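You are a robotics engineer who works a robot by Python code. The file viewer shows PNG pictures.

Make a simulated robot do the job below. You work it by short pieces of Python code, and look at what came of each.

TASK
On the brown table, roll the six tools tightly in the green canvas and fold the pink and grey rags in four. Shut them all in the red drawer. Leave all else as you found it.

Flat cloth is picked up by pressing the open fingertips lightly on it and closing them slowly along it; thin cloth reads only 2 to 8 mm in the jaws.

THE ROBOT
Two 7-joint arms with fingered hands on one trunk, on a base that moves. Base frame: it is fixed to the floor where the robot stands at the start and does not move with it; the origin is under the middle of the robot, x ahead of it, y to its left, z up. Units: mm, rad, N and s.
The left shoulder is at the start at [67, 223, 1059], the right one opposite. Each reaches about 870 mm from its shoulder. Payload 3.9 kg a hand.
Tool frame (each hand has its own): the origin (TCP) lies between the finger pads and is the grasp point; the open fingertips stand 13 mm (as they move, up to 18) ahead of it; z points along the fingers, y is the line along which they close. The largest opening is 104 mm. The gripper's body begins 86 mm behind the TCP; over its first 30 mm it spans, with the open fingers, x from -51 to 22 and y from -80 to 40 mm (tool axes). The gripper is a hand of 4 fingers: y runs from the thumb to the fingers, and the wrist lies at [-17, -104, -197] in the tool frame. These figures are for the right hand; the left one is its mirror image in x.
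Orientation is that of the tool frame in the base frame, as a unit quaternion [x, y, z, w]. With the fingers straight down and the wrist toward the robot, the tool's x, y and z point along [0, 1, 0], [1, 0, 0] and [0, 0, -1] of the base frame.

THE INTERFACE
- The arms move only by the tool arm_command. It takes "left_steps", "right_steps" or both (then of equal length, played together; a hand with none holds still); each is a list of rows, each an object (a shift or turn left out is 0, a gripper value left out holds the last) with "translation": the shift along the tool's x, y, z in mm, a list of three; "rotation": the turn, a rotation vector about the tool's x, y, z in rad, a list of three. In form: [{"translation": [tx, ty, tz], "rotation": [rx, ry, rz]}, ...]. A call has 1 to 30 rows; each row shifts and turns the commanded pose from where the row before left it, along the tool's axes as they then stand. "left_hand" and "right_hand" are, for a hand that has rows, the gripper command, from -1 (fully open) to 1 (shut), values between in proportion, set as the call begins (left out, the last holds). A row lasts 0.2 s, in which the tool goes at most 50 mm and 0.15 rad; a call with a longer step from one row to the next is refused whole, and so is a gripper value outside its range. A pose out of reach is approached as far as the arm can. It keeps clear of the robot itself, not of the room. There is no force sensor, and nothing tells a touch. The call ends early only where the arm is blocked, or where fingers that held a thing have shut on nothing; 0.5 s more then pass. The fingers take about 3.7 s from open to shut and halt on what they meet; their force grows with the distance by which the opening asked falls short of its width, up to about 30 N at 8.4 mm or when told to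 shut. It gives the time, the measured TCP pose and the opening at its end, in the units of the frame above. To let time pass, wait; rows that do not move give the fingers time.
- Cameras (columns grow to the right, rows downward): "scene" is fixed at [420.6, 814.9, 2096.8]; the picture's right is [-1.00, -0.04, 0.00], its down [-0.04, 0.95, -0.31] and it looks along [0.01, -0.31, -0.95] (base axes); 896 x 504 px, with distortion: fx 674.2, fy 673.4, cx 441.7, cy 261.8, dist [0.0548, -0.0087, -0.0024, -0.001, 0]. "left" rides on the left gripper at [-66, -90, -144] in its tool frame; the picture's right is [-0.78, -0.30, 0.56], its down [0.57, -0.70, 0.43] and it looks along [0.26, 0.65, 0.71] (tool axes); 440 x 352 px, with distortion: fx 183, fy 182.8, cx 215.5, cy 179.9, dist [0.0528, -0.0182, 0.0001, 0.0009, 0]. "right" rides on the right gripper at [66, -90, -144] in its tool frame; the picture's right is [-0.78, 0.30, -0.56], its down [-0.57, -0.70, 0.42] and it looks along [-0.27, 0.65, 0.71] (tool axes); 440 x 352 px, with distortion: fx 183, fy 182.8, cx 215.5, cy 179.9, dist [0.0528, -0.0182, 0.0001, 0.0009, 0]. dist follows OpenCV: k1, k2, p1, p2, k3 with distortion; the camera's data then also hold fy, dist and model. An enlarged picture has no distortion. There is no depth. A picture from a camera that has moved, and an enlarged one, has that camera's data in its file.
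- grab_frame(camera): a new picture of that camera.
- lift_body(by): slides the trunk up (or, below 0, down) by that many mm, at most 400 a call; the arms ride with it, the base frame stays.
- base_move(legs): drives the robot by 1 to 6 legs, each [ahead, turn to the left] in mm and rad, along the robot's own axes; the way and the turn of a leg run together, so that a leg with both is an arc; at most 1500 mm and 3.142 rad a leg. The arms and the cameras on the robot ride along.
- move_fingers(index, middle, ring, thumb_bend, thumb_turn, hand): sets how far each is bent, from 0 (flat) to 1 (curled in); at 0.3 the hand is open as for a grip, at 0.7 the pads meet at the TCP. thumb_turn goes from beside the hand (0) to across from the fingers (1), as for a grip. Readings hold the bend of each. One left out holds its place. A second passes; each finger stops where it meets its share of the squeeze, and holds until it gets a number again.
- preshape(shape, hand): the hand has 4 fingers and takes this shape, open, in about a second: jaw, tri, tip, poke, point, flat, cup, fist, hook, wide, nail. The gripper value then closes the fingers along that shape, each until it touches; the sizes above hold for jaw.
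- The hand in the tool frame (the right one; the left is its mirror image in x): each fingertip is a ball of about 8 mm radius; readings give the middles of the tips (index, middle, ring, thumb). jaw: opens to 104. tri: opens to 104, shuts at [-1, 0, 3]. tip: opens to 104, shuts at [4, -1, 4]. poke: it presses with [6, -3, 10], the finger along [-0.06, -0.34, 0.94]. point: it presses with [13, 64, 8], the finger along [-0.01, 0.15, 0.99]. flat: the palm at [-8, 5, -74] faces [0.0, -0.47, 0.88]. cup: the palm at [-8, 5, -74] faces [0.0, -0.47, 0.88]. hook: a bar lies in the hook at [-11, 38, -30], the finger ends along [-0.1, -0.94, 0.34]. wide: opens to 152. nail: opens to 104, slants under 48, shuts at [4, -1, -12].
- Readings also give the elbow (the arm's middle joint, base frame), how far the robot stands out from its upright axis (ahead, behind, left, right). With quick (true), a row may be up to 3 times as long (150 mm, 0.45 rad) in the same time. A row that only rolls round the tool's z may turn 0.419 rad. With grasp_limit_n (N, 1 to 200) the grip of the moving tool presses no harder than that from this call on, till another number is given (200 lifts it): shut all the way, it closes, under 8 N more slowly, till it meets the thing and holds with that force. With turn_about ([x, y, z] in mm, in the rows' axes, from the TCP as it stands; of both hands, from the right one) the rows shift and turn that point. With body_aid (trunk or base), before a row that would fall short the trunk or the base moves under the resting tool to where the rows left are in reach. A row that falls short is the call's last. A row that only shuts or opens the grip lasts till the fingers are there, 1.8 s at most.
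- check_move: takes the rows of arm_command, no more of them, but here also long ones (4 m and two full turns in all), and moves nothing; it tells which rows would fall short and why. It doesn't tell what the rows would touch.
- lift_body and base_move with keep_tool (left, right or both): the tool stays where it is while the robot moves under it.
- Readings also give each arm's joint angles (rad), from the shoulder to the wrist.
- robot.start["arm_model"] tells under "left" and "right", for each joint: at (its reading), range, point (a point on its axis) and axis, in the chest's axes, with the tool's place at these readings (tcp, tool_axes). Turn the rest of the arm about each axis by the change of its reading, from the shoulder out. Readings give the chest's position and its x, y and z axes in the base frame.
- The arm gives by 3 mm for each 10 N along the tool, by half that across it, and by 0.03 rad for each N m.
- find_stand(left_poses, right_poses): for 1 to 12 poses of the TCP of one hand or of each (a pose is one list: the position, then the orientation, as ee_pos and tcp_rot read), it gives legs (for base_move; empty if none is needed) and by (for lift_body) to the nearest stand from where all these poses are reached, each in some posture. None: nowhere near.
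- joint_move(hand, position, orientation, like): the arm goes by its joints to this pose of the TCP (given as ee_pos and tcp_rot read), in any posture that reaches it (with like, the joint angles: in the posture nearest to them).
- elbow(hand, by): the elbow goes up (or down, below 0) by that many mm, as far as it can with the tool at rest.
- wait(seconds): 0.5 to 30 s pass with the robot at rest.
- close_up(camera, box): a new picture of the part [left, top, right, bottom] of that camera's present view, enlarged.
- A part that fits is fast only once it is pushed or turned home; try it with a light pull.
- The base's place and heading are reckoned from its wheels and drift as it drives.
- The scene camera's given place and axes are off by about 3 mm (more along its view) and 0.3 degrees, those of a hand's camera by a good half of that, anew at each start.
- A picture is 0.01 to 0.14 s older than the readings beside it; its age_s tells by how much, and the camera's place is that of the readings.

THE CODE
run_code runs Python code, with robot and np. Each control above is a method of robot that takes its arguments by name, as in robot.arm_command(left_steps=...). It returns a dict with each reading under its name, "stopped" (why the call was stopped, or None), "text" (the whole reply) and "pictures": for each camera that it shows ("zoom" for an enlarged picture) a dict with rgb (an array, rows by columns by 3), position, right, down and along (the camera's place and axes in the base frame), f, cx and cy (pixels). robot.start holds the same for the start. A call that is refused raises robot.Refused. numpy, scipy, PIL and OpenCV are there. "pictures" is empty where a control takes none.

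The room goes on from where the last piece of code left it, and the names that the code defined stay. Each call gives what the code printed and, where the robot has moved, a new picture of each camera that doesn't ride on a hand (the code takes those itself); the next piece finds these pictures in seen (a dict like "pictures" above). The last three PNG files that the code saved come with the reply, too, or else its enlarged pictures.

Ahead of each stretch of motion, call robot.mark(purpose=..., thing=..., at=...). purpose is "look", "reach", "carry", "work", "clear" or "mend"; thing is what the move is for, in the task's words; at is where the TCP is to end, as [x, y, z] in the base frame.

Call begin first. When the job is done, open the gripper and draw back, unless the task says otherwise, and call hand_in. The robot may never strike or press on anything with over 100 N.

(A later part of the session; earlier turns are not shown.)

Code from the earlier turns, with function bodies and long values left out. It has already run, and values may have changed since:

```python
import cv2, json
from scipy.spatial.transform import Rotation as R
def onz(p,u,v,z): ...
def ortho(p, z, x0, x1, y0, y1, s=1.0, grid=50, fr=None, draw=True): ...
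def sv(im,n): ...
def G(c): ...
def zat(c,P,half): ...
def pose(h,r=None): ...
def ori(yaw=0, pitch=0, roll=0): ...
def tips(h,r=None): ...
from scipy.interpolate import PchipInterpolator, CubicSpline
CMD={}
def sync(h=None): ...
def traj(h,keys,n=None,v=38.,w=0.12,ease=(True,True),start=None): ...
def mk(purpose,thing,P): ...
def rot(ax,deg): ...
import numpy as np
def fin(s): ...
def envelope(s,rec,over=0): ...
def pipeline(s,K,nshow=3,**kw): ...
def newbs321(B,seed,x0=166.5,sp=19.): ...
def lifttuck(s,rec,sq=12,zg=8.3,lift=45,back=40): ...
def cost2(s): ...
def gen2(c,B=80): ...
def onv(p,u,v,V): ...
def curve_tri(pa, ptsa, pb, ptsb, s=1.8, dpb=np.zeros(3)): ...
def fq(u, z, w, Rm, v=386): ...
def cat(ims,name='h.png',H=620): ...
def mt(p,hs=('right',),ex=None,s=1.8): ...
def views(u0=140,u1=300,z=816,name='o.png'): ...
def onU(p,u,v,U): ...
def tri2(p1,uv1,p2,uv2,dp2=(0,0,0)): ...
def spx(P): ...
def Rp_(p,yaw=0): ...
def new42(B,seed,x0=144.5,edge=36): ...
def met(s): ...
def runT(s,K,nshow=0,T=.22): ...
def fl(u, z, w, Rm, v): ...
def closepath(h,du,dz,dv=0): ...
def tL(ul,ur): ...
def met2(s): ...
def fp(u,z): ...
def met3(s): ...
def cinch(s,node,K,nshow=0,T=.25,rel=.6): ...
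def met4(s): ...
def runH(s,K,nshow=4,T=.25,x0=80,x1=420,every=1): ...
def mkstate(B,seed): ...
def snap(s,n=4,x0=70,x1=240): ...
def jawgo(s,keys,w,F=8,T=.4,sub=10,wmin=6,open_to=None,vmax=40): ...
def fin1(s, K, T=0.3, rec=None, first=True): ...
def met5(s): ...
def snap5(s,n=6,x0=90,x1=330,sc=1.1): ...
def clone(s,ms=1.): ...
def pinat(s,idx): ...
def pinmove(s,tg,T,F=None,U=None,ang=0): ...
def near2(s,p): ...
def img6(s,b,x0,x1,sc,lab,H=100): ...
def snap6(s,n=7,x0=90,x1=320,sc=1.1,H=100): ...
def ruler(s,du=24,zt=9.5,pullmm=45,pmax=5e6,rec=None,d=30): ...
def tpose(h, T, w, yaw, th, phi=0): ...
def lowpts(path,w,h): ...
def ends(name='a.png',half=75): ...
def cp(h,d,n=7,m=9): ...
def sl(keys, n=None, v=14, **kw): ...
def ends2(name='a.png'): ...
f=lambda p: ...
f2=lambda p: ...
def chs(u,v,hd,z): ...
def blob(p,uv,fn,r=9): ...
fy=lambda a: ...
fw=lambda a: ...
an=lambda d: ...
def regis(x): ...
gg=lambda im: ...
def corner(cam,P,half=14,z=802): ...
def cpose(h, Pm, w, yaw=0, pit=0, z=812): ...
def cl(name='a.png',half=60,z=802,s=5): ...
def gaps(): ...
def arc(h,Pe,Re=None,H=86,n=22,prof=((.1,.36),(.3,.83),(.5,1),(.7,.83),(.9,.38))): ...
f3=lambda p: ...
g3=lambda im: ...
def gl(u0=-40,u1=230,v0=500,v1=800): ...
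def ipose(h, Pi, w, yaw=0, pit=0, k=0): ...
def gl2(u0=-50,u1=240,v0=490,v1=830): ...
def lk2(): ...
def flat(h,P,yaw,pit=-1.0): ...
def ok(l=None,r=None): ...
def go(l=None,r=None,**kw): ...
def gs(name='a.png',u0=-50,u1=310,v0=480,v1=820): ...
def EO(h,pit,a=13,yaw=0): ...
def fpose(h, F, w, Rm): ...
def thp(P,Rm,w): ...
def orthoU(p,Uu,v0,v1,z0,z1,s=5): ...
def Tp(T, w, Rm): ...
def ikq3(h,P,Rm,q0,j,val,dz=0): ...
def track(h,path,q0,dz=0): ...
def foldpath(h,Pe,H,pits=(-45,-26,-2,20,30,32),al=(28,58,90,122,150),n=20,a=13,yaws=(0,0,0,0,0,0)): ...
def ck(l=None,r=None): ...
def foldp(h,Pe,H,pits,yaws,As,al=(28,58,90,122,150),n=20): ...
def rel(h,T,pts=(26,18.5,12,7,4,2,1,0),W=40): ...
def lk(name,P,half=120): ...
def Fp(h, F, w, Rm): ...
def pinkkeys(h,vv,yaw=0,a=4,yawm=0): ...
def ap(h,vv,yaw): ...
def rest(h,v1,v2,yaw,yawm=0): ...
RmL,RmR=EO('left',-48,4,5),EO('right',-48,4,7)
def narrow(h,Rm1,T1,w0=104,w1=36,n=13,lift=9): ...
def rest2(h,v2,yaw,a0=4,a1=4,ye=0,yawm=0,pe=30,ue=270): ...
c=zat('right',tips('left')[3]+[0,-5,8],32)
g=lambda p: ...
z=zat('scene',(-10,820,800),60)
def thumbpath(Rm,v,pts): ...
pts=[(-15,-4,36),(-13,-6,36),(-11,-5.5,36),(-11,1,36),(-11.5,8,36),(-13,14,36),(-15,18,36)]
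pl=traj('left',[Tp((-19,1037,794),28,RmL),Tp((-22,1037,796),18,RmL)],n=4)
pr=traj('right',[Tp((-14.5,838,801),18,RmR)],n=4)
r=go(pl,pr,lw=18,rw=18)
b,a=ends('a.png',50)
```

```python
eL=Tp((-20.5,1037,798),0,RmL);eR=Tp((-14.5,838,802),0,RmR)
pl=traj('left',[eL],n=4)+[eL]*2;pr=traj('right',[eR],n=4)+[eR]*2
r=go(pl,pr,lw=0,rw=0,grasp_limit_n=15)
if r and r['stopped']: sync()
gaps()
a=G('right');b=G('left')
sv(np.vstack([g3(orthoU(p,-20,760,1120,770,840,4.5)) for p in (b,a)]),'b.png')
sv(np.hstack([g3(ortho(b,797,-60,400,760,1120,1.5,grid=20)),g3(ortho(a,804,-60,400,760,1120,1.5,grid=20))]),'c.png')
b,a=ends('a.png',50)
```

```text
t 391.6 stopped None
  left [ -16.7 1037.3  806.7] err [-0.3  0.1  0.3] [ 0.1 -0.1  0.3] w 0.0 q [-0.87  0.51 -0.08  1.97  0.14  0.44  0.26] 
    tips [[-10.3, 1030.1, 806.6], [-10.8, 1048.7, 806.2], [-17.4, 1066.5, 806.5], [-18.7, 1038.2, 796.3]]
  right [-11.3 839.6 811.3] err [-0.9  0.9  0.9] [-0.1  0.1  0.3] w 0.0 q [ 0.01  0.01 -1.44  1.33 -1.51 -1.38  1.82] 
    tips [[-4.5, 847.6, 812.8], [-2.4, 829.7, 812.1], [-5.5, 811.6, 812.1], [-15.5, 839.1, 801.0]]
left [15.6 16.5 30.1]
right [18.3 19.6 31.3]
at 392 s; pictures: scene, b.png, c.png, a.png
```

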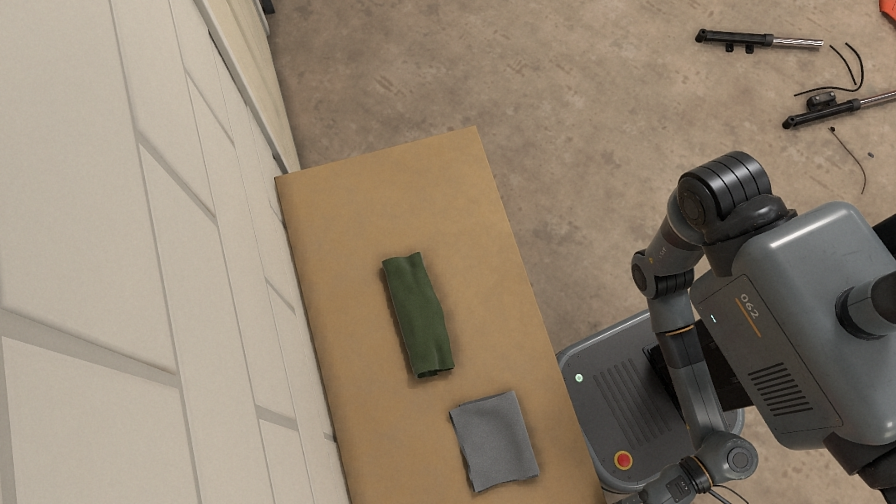

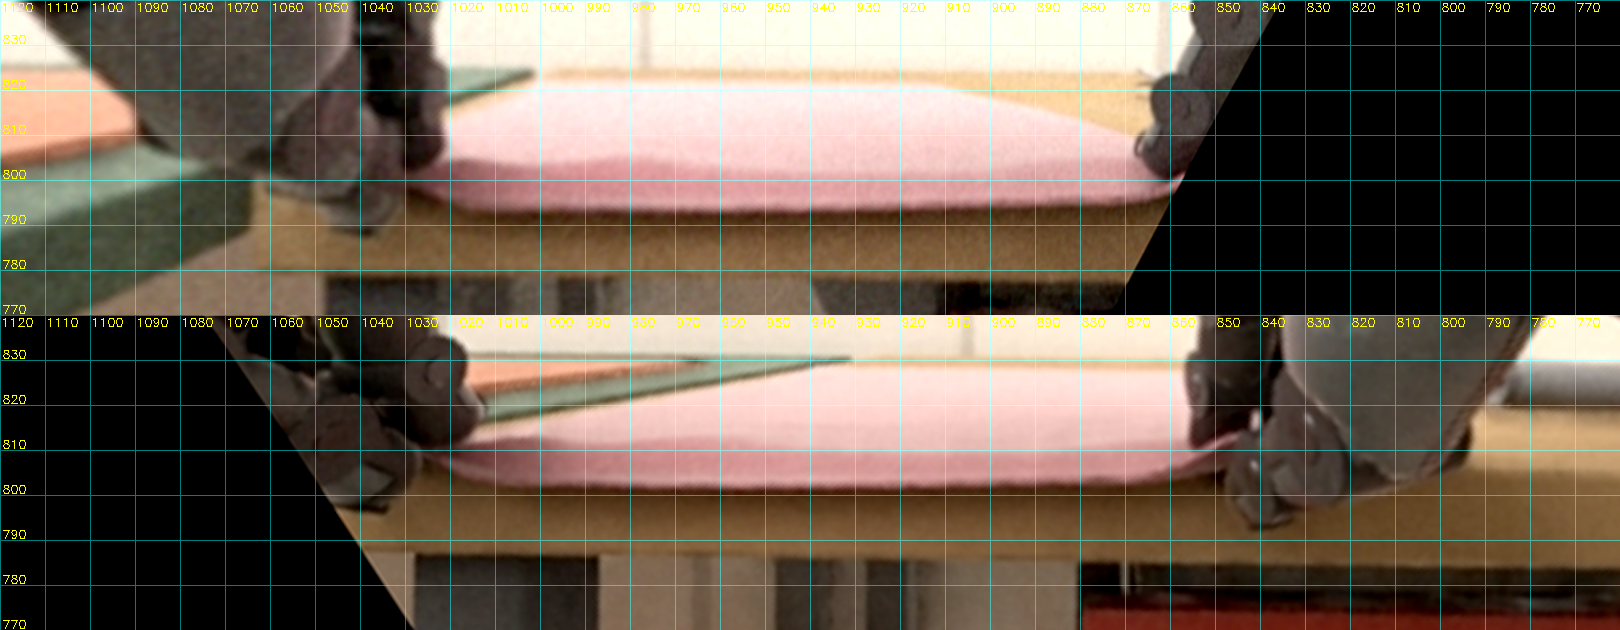

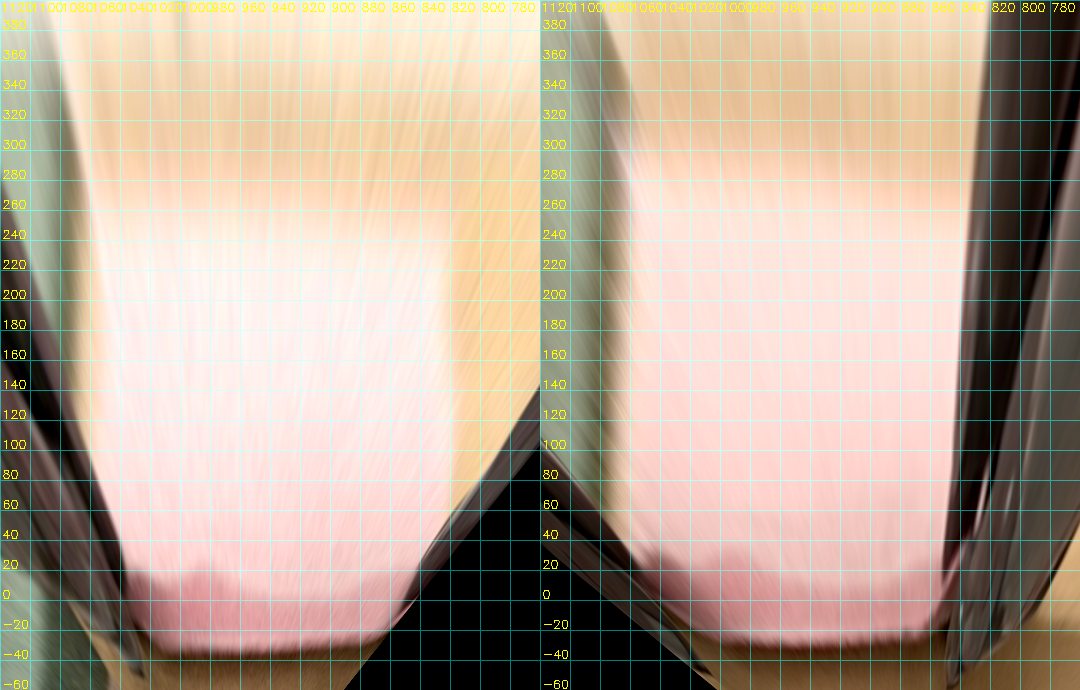

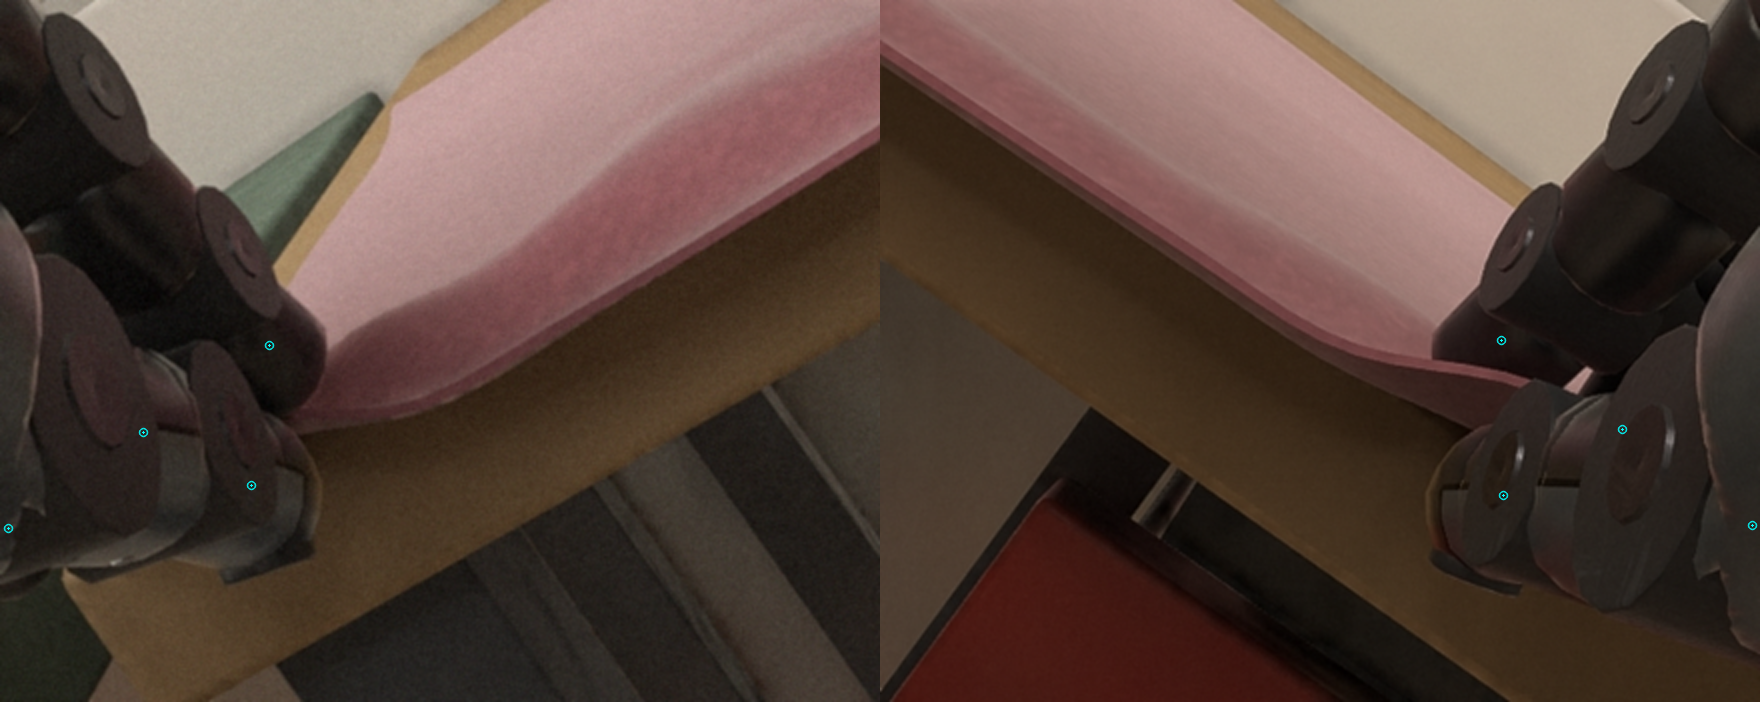

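```python
def fold2(h,Pe,H,y0,a0=4,a1=4,ye=0,pits=(-43,-24,-2,20,28,30),al=(28,58,90,122,150,180),n=26,yawm=0):
    Ps=CMD[h][0];Pe=np.array(Pe,float);ks=[]
    for A,pt,ym in zip(al,pits,(.4,1,.7,.25,0,0)):
        t=(1-np.cos(np.radians(A)))/2;P=Ps+(Pe-Ps)*t;P[2]=Ps[2]+(Pe[2]-Ps[2])*t**2+H*np.sin(np.radians(A))
        ks.append((P,EO(h,pt,a0+(a1-a0)*t,y0+(ye-y0)*t+ym*yawm)))
    return traj(h,ks,n=n,v=22)
pl=fold2('left',(274,1036,826),122,5);pr=fold2('right',(266,840,833),120,7,a1=8)
for (P,Rm),(Q,Qm) in zip(pl,pr): print(P.round(0),Q.round(0),np.hypot(P[0]-135,P[2]-797).round(0),np.hypot(Q[0]-135,Q[2]-803).round(0))
print(ck(pl,pr))
mk('work','pink rag',pr[-1][0])
r=go(pl[:5],pr[:5])
gaps()
b,a=ends('a.png',80)
```

```text
[ -16. 1037.  814.] [-10. 839. 818.] 152.0 145.0
[ -13. 1037.  828.] [ -7. 839. 831.] 151.0 145.0
[  -8. 1037.  844.] [ -3. 839. 847.] 151.0 144.0
[  -1. 1037.  860.] [  4. 839. 862.] 150.0 144.0
[   8. 1037.  875.] [ 12. 839. 877.] 149.0 144.0
[  19. 1037.  887.] [ 22. 839. 889.] 147.0 142.0
[  32. 1037.  898.] [ 35. 839. 900.] 145.0 140.0
[  46. 1037.  908.] [ 48. 839. 910.] 142.0 138.0
[  61. 1037.  915.] [ 62. 839. 917.] 139.0 135.0
[  77. 1037.  922.] [ 77. 839. 924.] 138.0 134.0
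[  93. 1037.  927.] [ 93. 839. 930.] 137.0 134.0
[ 110. 1037.  931.] [109. 839. 934.] 137.0 134.0
[ 126. 1037.  933.] [125. 839. 936.] 137.0 133.0
[ 143. 1037.  933.] [141. 839. 936.] 136.0 133.0
[ 160. 1036.  931.] [157. 839. 934.] 136.0 133.0
[ 177. 1036.  928.] [173. 840. 932.] 138.0 134.0
[ 194. 1036.  925.] [189. 840. 928.] 140.0 137.0
[ 210. 1036.  920.] [205. 840. 924.] 144.0 140.0
[ 225. 1036.  912.] [220. 840. 917.] 146.0 142.0
[ 239. 1036.  902.] [233. 840. 907.] 148.0 143.0
[ 251. 1036.  890.] [244. 840. 895.] 148.0 143.0
[ 260. 1036.  875.] [253. 840. 881.] 147.0 141.0
[ 267. 1036.  860.] [259. 840. 866.] 146.0 139.0
[ 271. 1036.  844.] [264. 840. 850.] 144.0 137.0
[ 273. 1036.  832.] [266. 840. 839.] 143.0 135.0
[ 274. 1036.  826.] [266. 840. 833.] 142.0 134.0
OK
t 393.2 stopped None
  left [   7.1 1037.5  874.4] err [-0.5  0.4 -0.2] [-0.2  0.2  0.4] w 0.0 q [-0.92  0.62  0.02  2.24  0.15  0.09  0.39] 
    tips [[13.3, 1030.2, 873.6], [12.8, 1048.9, 872.9], [6.5, 1066.7, 873.8], [4.0, 1039.5, 865.5]]
  right [ 11.5 839.2 876.7] err [-0.3  0.5 -0. ] [ 0.   0.1 -0.1] w 0.0 q [-0.02  0.   -1.37  1.6  -1.37 -1.34  1.52] 
    tips [[18.5, 847.2, 877.2], [20.4, 829.3, 876.5], [17.0, 811.2, 877.2], [6.0, 838.7, 867.0]]
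left [15.4 14.8 28.5]
right [18.3 19.6 31.3]
at 393 s; pictures: scene, a.png
```

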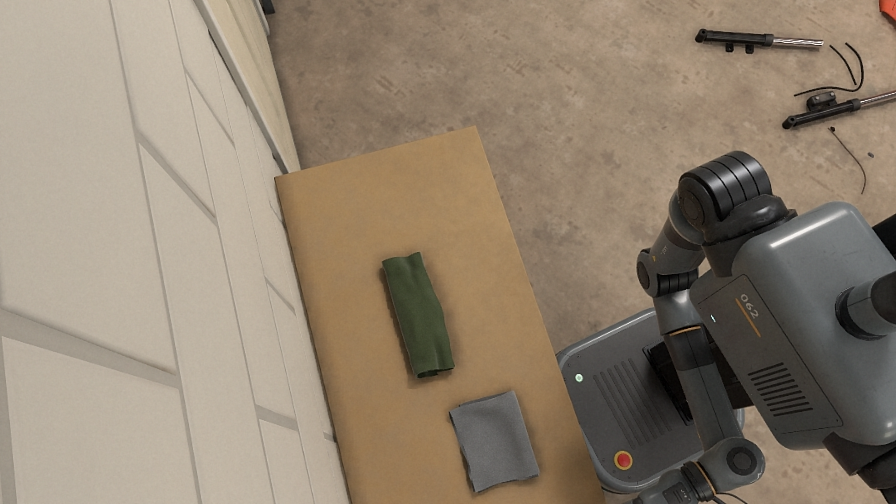

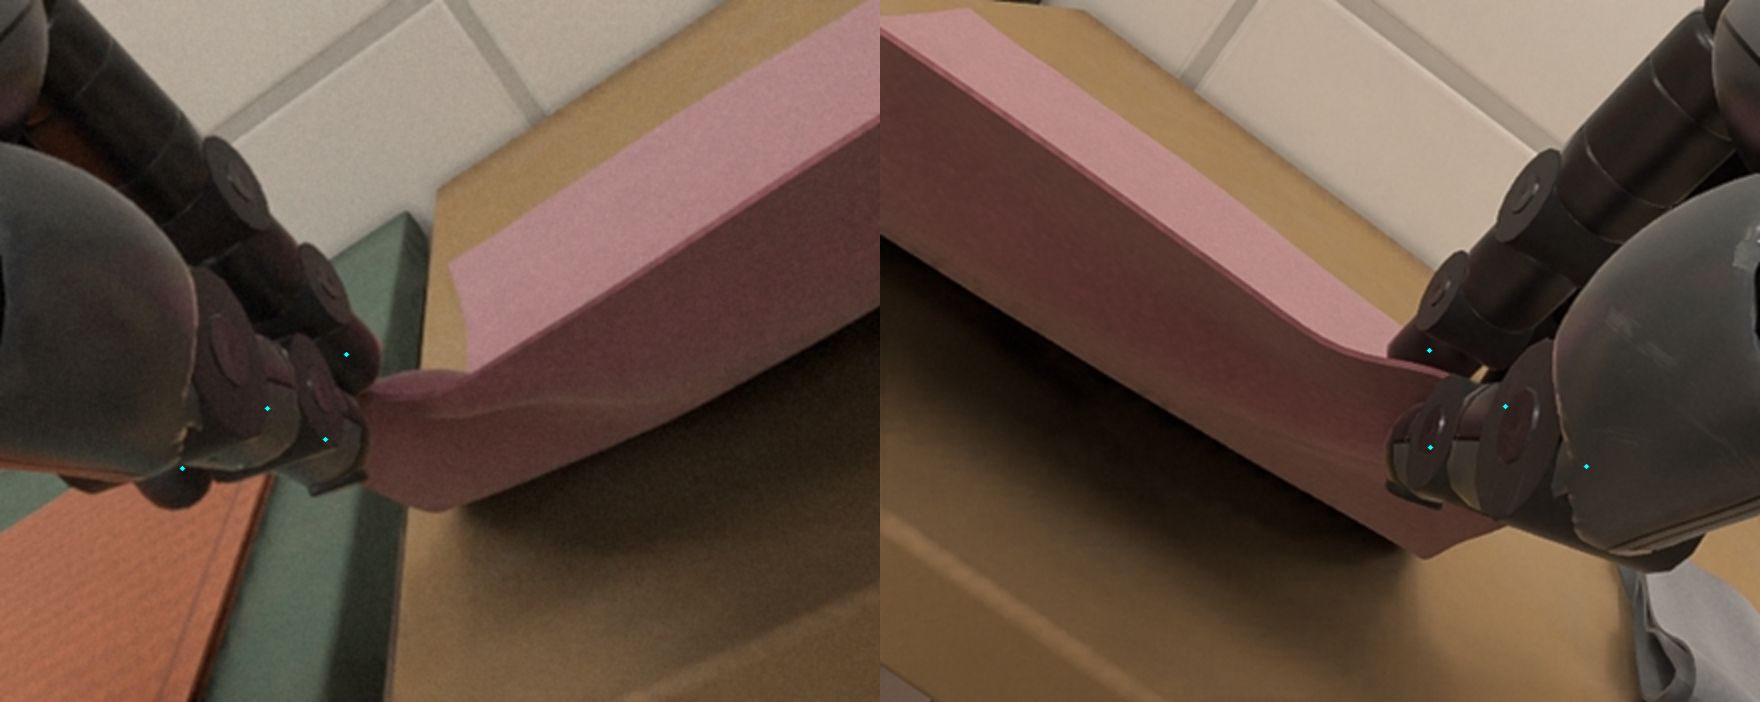

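```python
r=go(pl[5:23],pr[5:23])
gaps()
a=G('right');b=G('left')
sv(np.hstack([g3(ortho(b,799,80,360,760,1120,2.4,grid=20)),g3(ortho(a,802,80,360,760,1120,2.4,grid=20))]),'b.png')
cat([f(b),f(a)],'a.png',H=700)
```

```text
t 398.9 stopped None
  left [ 266.4 1037.3  860.5] err [-0.1  1.3  0.6] [0.  0.  0.2] w 0.0 q [ 0.9   0.83 -0.81  1.13  1.22 -1.37  0.21] 
    tips [[267.6, 1029.5, 855.0], [267.4, 1048.3, 854.8], [269.6, 1067.0, 855.5], [259.1, 1038.8, 860.9]]
  right [257.7 840.3 865.8] err [-1.4  0.3 -0.1] [ 0.1  0.1 -0.1] w 0.0 q [ 1.14  0.07 -1.    0.98  0.92 -1.39  1.16] 
    tips [[257.7, 848.1, 863.1], [260.2, 829.9, 857.8], [259.1, 812.0, 861.9], [246.2, 837.7, 867.8]]
left [13.9 14.  30.6]
right [16.2 18.9 29.4]
at 399 s; pictures: scene, b.png, a.png
```

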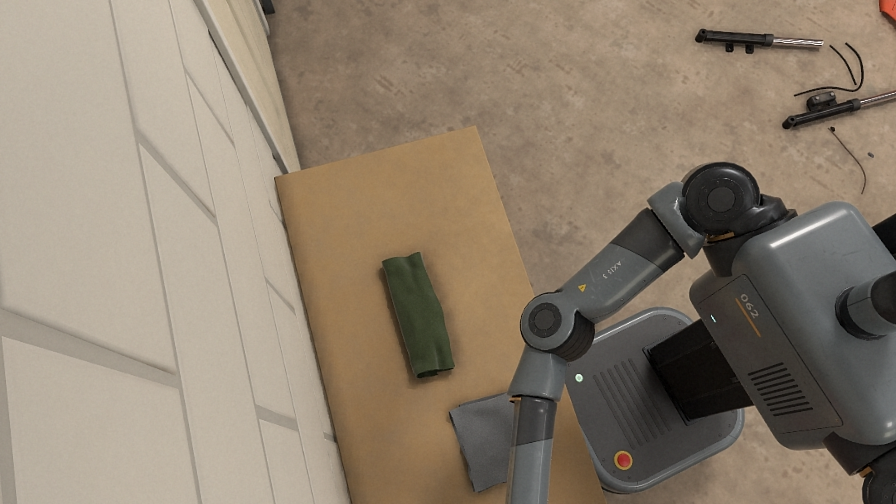

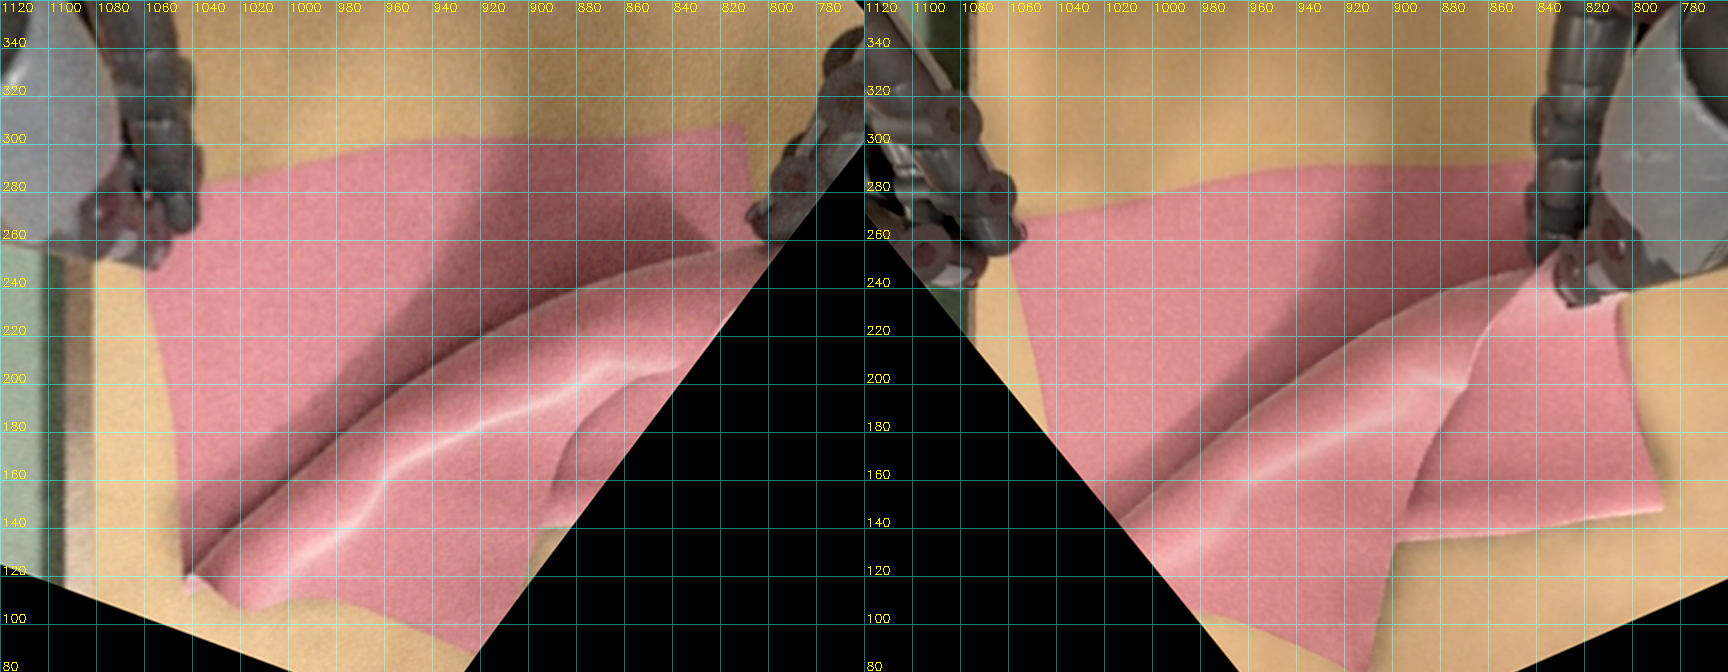

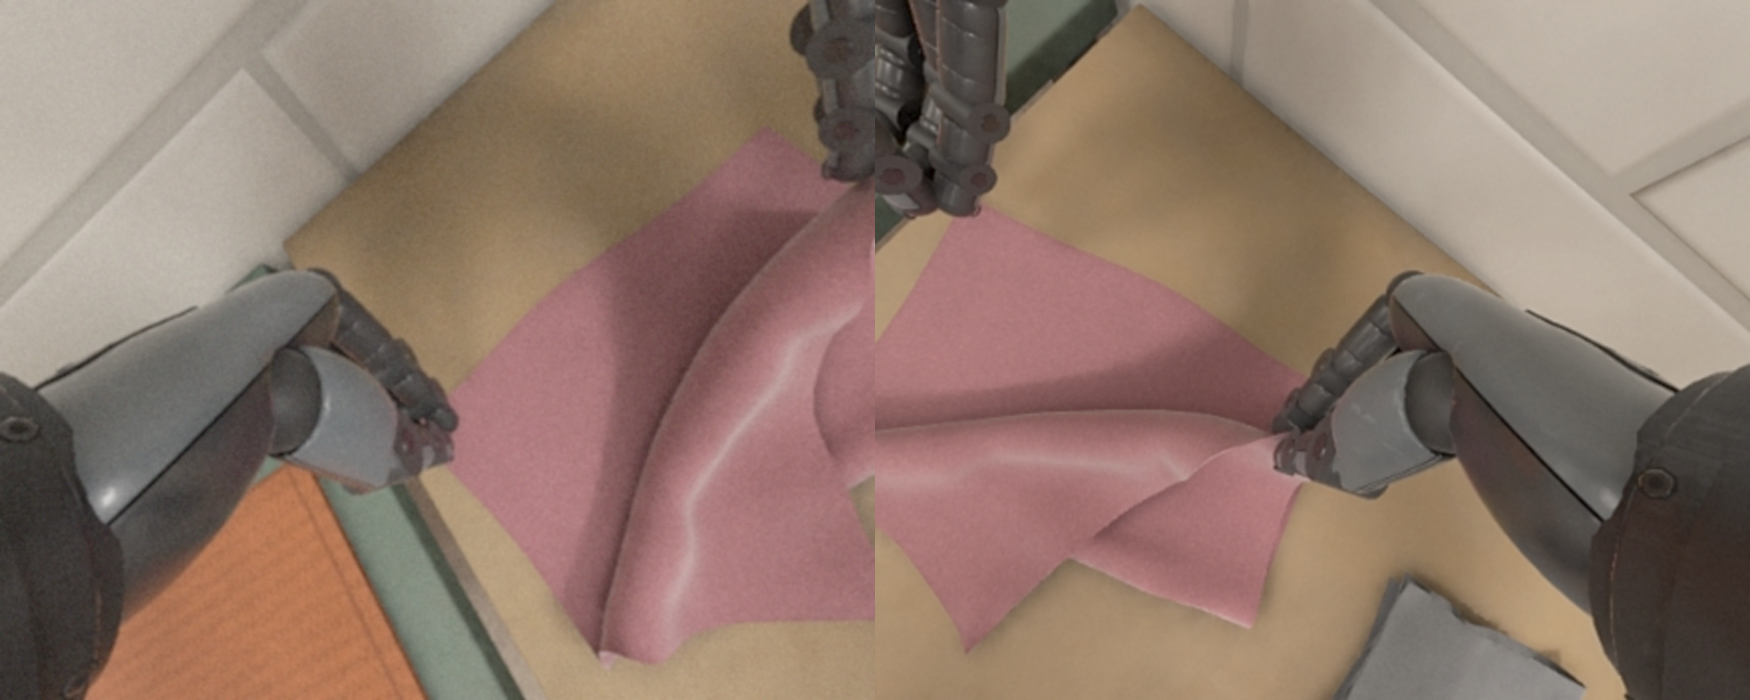

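```python
def Ip(h,F,w,Rm):
    sx=1 if h=='right' else -1
    return (np.array(F,float)-Rm@np.array([9*sx,w/2+8,3.8]),Rm)
Rp=rot('x',12)@rot('y',8)@ori(10,0,0)
print([ (Rp@np.array(x)).round(1) for x in ([-9,23,3.8],[11,23,4],[31,23,0],[0,-24,2.5])])
pl=traj('left',[(CMD['left'][0]+[-20,-8,8],None),Ip('left',(150,965,868),30,Rp),Ip('left',(116,946,828),30,Rp)],v=26)
print(len(pl),ck(pl))
mk('mend','pink rag',pl[-1][0])
r=go(pl,None,lw=30)
a=G('right');b=G('left')
im=g3(ortho(b,801,20,300,780,1100,2.4,grid=20));t=tips('left')[0];cv2.circle(im,(int((1100-t[1])*2.4),int((300-t[0])*2.4)),16,(255,0,0),1)
sv(np.hstack([im,g3(ortho(a,802,20,300,780,1100,2.4,grid=20))]),'b.png')
cat([f(b),f(a)],'a.png',H=700)
```

```text
[array([23.4, -3.3, -8. ]), array([20. , 15.9, -3.6]), array([17.1, 34.3,  4.8]), array([-23.8,  -4.2,  -0.1])]
11 OK
t 403.7 stopped None
  left [ 92.2 949.7 835.6] err [-0.4  0.4 -0.4] [ 0.1  0.  -0.1] w 30.0 q [ 0.26  1.2  -0.89  2.27  0.28 -1.32  1.15] 
    tips [[116.0, 946.0, 827.0], [111.5, 965.1, 831.8], [108.7, 983.7, 840.4], [68.5, 945.6, 835.0]]
at 404 s; pictures: scene, b.png, a.png
```

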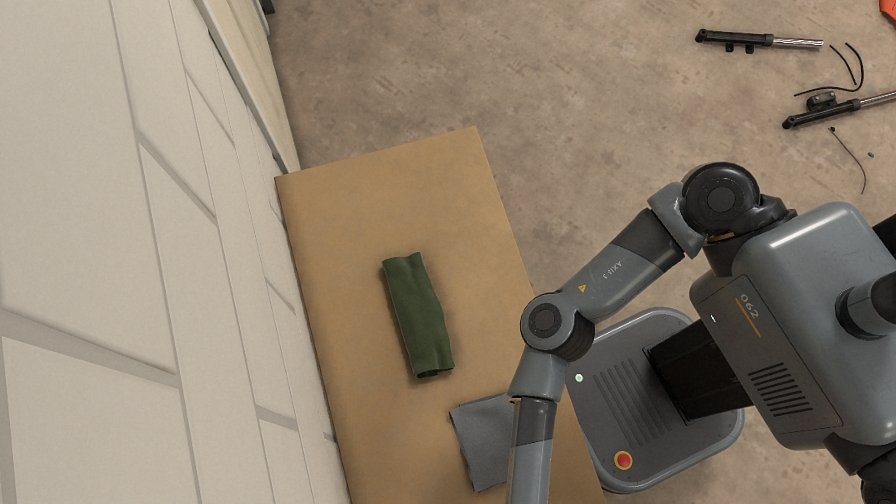

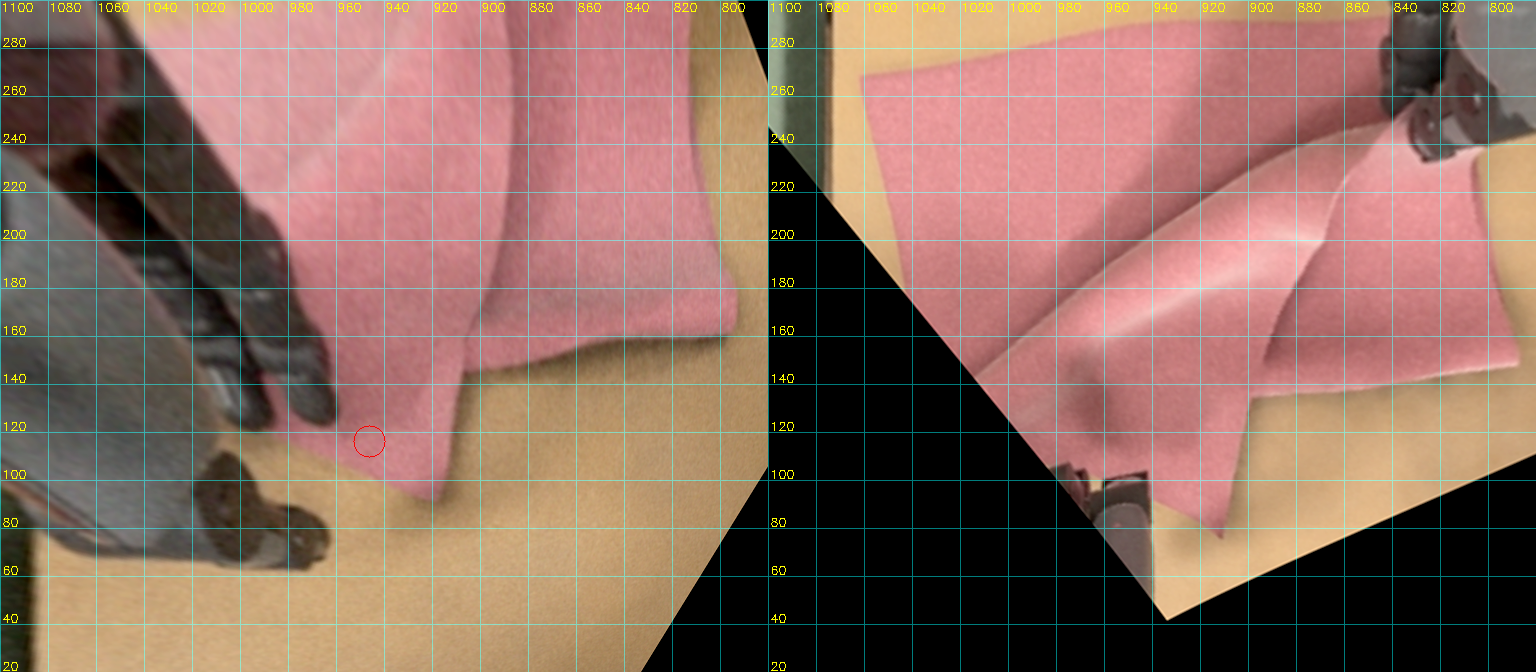

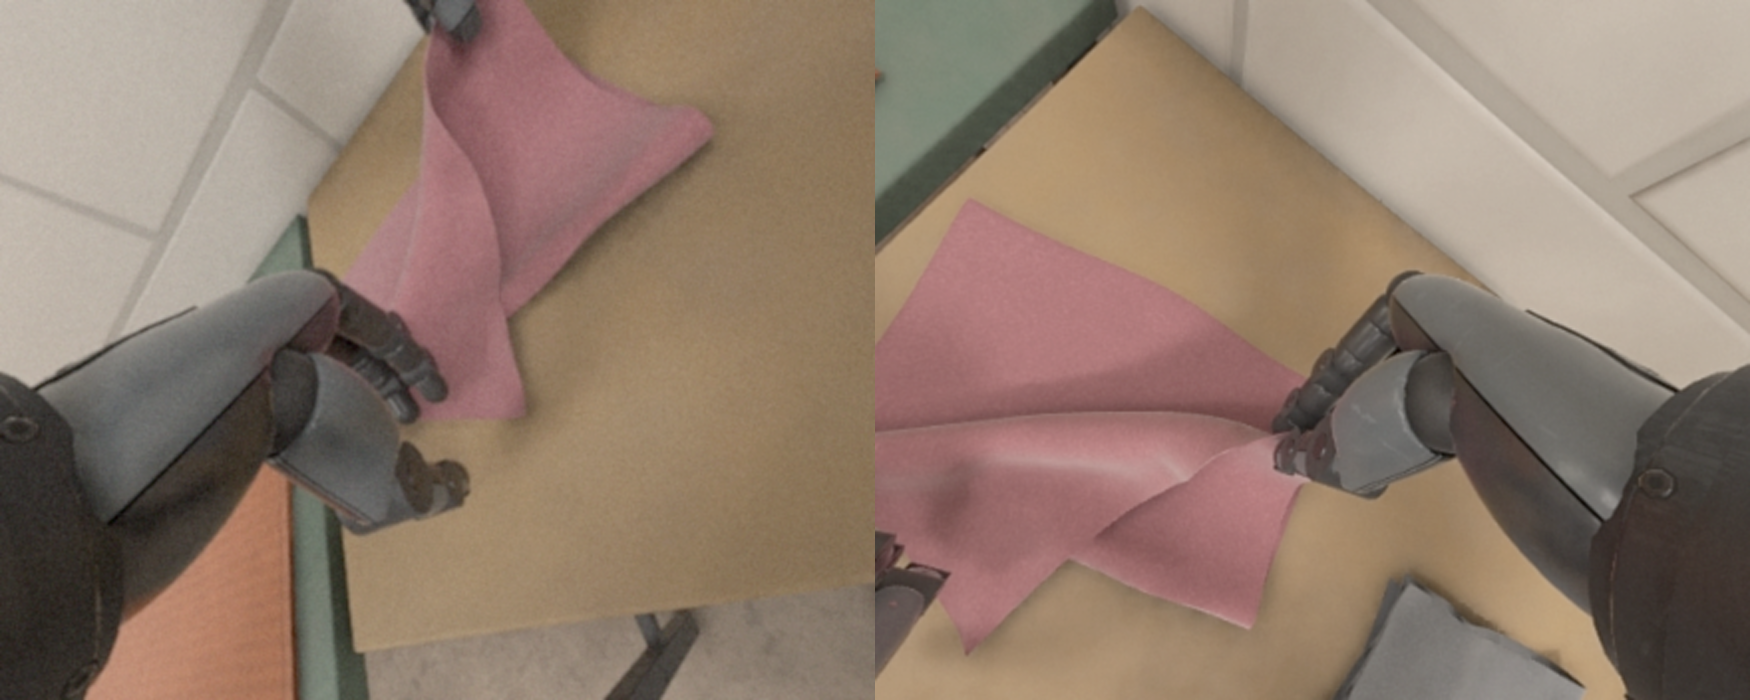

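```python
print([onz(b,x/2*1.0057,y/2*1.0057,799).round(1) for x,y in ((357,651),(874,580))])
def Rpy(y,ro=12,pt=8): return rot('z',y)@rot('x',ro)@rot('y',pt)@ori(0,0,0)
pd=traj('left',[Ip('left',(123,946,815),30,Rp),Ip('left',(124,946,805.5),30,Rp)],n=4)
zc=805.5
KL=[((123,952),2),((117,972),-18),((96,996),-34),((61,1021),-36),((31,1038),-26),((11,1045),-16)]
KR=[((243,840,885),26),((200,840,902),17),((130,840,905),-2),((60,840,882),-27),((13,840,850),-42),((-14,840,816),-48)]
def both(KL,KR,startL,m=4):
    L=[startL]+[Ip('left',(u,v,zc),30,Rpy(y,10)) for (u,v),y in KL];Rr=[CMD['right']]+[(np.array(P,float),EO('right',pt,8,7)) for P,pt in KR]
    out=[]
    for ks in (L,Rr):
        R0=ks[0][1];Y=np.array([np.concatenate([P,R.from_matrix(Rm@R0.T).as_rotvec()]) for P,Rm in ks])
        sp=PchipInterpolator(np.arange(len(ks)),Y);y=sp(np.arange(1,m*(len(ks)-1)+1)/m)
        out.append([(a[:3],R.from_rotvec(a[3:]).as_matrix()@R0) for a in y])
    return out
pl,pr=both(KL,KR,pd[-1])
for (P,Rm),(Q,Qm) in zip(pl,pr):
    I=P+Rm@[-9,23,3.8];print(I.round(1),Q.round(0),np.linalg.norm(I-[6,6,0]-Q).round(0),(P+Rm@[-66,-90,-144]-Q-Qm@[66,-90,-144]).round(0))
print(ck(pd+pl,[CMD['right']]*4+pr))
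```

```text
[array([   6.6, 1084.5,  799. ]), array([  7. , 840.7, 799. ])]
[123.9 946.4 805.5] [257. 840. 871.] 184.0 [-202.  -38.  -98.]
[123.6 947.7 805.5] [254. 840. 876.] 184.0 [-197.  -31. -100.]
[123.4 949.7 805.5] [249. 840. 880.] 183.0 [-191.  -22. -103.]
[123.  952.  805.5] [243. 840. 885.] 183.0 [-185.  -15. -106.]
[122.3 955.4 805.5] [235. 840. 890.] 183.0 [-179.   -4. -110.]
[121.  960.4 805.5] [225. 840. 895.] 182.0 [-171.   10. -115.]
[119.1 966.2 805.5] [213. 840. 899.] 182.0 [-160.   28. -118.]
[117.  972.  805.5] [200. 840. 902.] 182.0 [-145.   44. -118.]
[113.7 977.6 805.5] [185. 840. 903.] 181.0 [-127.   61. -116.]
[108.4 983.5 805.5] [167. 840. 904.] 181.0 [-104.   79. -112.]
[102.2 989.6 805.5] [148. 840. 905.] 182.0 [ -79.   95. -105.]
[ 96.  996.  805.5] [130. 840. 905.] 184.0 [-53. 108. -97.]
[  88.8 1002.7  805.5] [112. 840. 903.] 187.0 [-28. 118. -83.]
[  79.8 1009.5  805.5] [ 93. 840. 897.] 188.0 [ -3. 128. -63.]
[  70.1 1015.7  805.5] [ 76. 840. 889.] 190.0 [ 18. 137. -40.]
[  61.  1021.   805.5] [ 60. 840. 882.] 191.0 [ 34. 144. -18.]
[  52.7 1025.8  805.5] [ 46. 840. 875.] 193.0 [ 46. 147.   2.]
[  44.8 1030.6  805.5] [ 34. 840. 867.] 195.0 [ 57. 147.  21.]
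[  37.5 1034.9  805.5] [ 23. 840. 858.] 196.0 [ 66. 144.  40.]
[  31.  1038.   805.5] [ 13. 840. 850.] 197.0 [ 73. 142.  56.]
[  25.2 1040.2  805.5] [  5. 840. 842.] 198.0 [ 79. 139.  71.]
[  19.9 1042.2  805.5] [ -3. 840. 833.] 199.0 [ 84. 136.  85.]
[  15.1 1043.9  805.5] [ -9. 840. 825.] 200.0 [ 89. 133.  97.]
[  11.  1045.   805.5] [-14. 840. 816.] 200.0 [ 92. 129. 108.]
OK
at 404 s; pictures: scene
```

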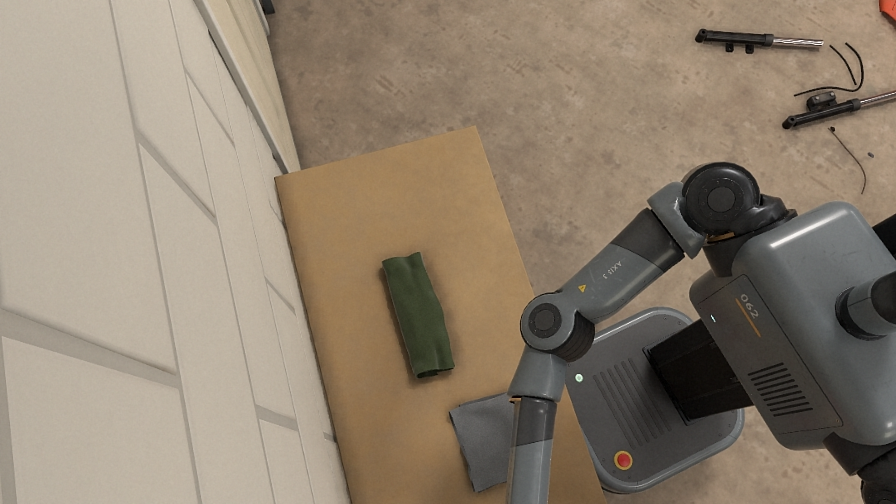

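```python
r=go(pd,None)
ez=(pose('left')[0]-CMD['left'][0])[2];print(ez, tips('left')[0])
```

```text
t 404.7 stopped None
  left [102.3 949.8 816.9] err [1.7 0.5 3.4] [ 0.1 -0.4 -0.1] w 30.4 q [ 0.26  1.15 -0.92  2.19  0.25 -1.29  1.15] 
    tips [[125.1, 946.6, 809.6], [121.6, 965.2, 813.2], [118.7, 983.8, 821.9], [78.5, 945.7, 816.2]]
3.410598911701186 [125.08 946.57 809.59]
at 405 s; pictures: scene
```

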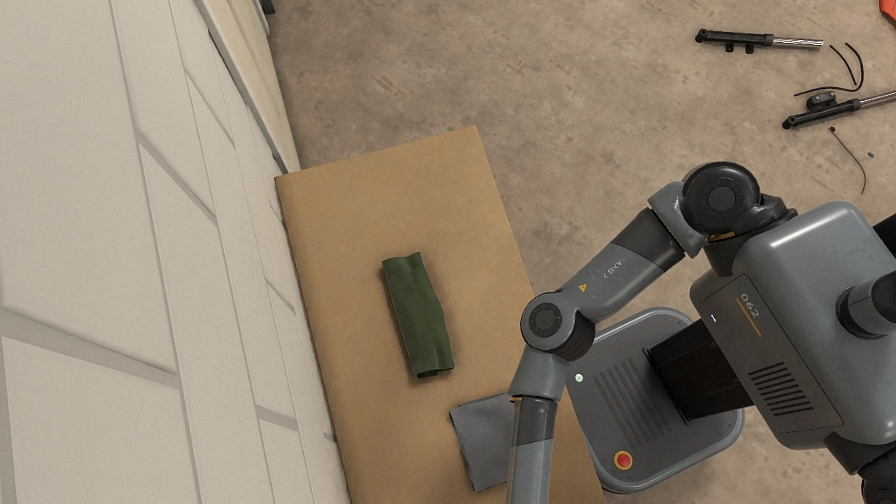

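```python
zc=807
KL=[((123,952),2),((117,973),-18),((96,998),-34),((61,1024),-36),((31,1042),-26),((11,1050),-16)]
pl,pr=both(KL,KR,Ip('left',(124,946,zc),30,Rp))
r=go(pl[:15],pr[:15])
a=G('right');b=G('left')
sv(np.hstack([g3(ortho(b,801,-40,320,760,1110,2,grid=20)),g3(ortho(a,802,-40,320,760,1110,2,grid=20))]),'b.png')
cat([f(b),f(a)],'a.png',H=700)
```

```text
t 408.3 stopped None
  left [  58.5 1036.7  819.5] err [ 1.9 -1.   4.1] [-0.3 -0.6  0.2] w 30.0 q [ 0.24  1.71 -0.98  2.2   0.84 -0.39  0.22] 
    tips [[71.8, 1018.0, 811.8], [82.7, 1033.7, 814.5], [94.4, 1049.0, 822.0], [38.9, 1050.7, 819.6]]
  right [ 74.9 840.1 889.5] err [-0.7  0.1  0.1] [ 0.1  0.1 -0. ] w 0.0 q [ 0.88  0.25 -1.61  1.89 -0.19 -1.67  1.83] 
    tips [[74.3, 847.1, 887.2], [83.9, 830.8, 886.3], [82.2, 812.5, 888.0], [69.0, 836.6, 882.2]]
at 408 s; pictures: scene, b.png, a.png
```

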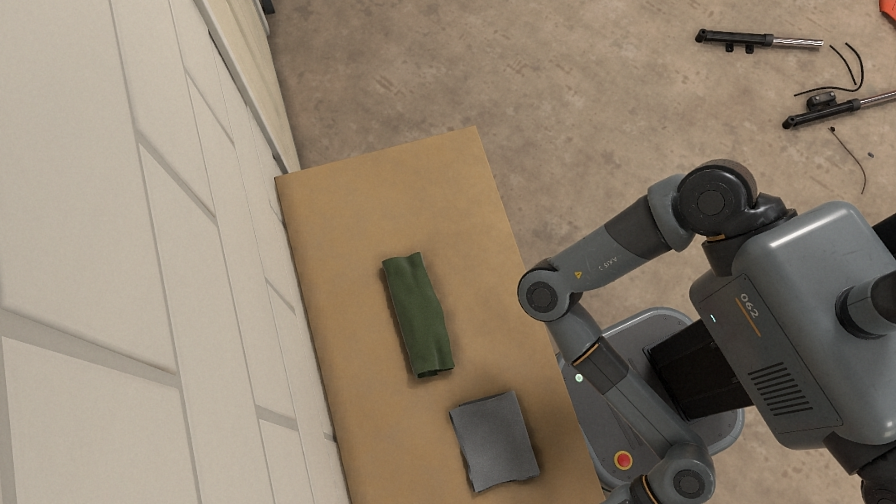

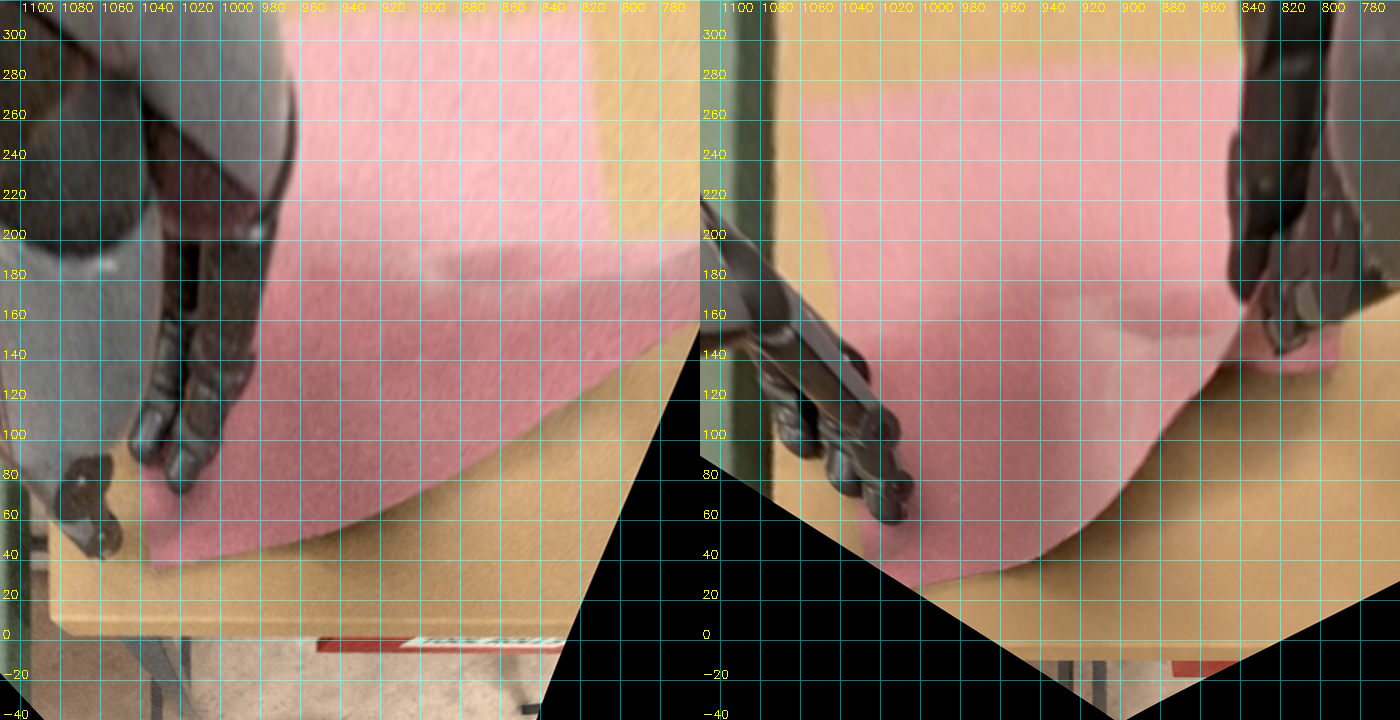

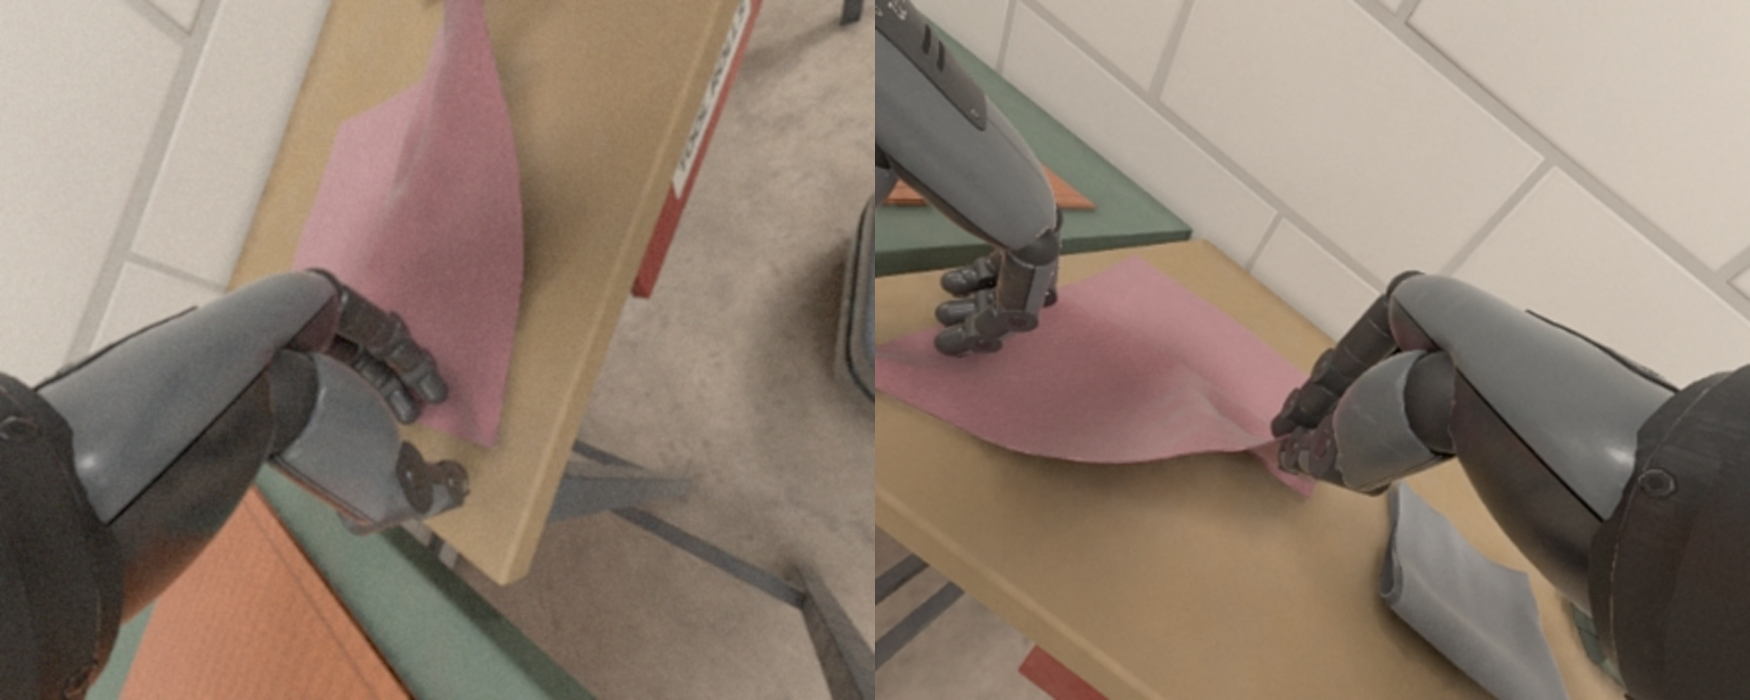

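```python
zc=809.3
KL=[((123,952),2),((117,973),-18),((96,998),-34),((62,1024),-36),((34,1042),-28),((14,1050),-20)]
pl,pr=both(KL,KR,Ip('left',(124,946,zc),30,Rp))
r=go(pl[15:],pr[15:])
gaps()
a=G('right');b=G('left')
sv(np.hstack([g3(ortho(b,802,-60,320,760,1110,2,grid=20)),g3(orthoU(a,-20,760,1120,750,830,3.5)[:1]).repeat(760,0)[:,:2]]),'b.png')
sv(g3(orthoU(a,-20,760,1120,750,830,4.5)),'c.png')
cat([f(b),f(a)],'a.png',H=700)
```

```text
t 411.1 stopped None
  left [  -2.8 1064.1  819.8] err [ 1.5 -0.7  2.1] [-0.1 -0.4 -0.1] w 30.0 q [-0.14  1.91 -0.82  2.21  0.1  -0.26  1.15] 
    tips [[15.0, 1049.6, 812.1], [21.3, 1067.7, 814.7], [28.5, 1085.6, 822.2], [-25.5, 1072.3, 820.0]]
  right [-15.3 840.1 817.3] err [-1.3  0.1  1.3] [ 0. -0. -0.] w 0.0 q [ 0.57  0.03 -1.92  1.44 -0.88 -1.79  1.99] 
    tips [[-14.9, 847.2, 815.3], [-5.9, 830.8, 817.0], [-7.8, 812.5, 817.7], [-18.3, 835.9, 807.2]]
left [47.  47.3 55.7]
right [14.3 16.6 27.8]
at 411 s; pictures: scene, b.png, c.png, a.png
```

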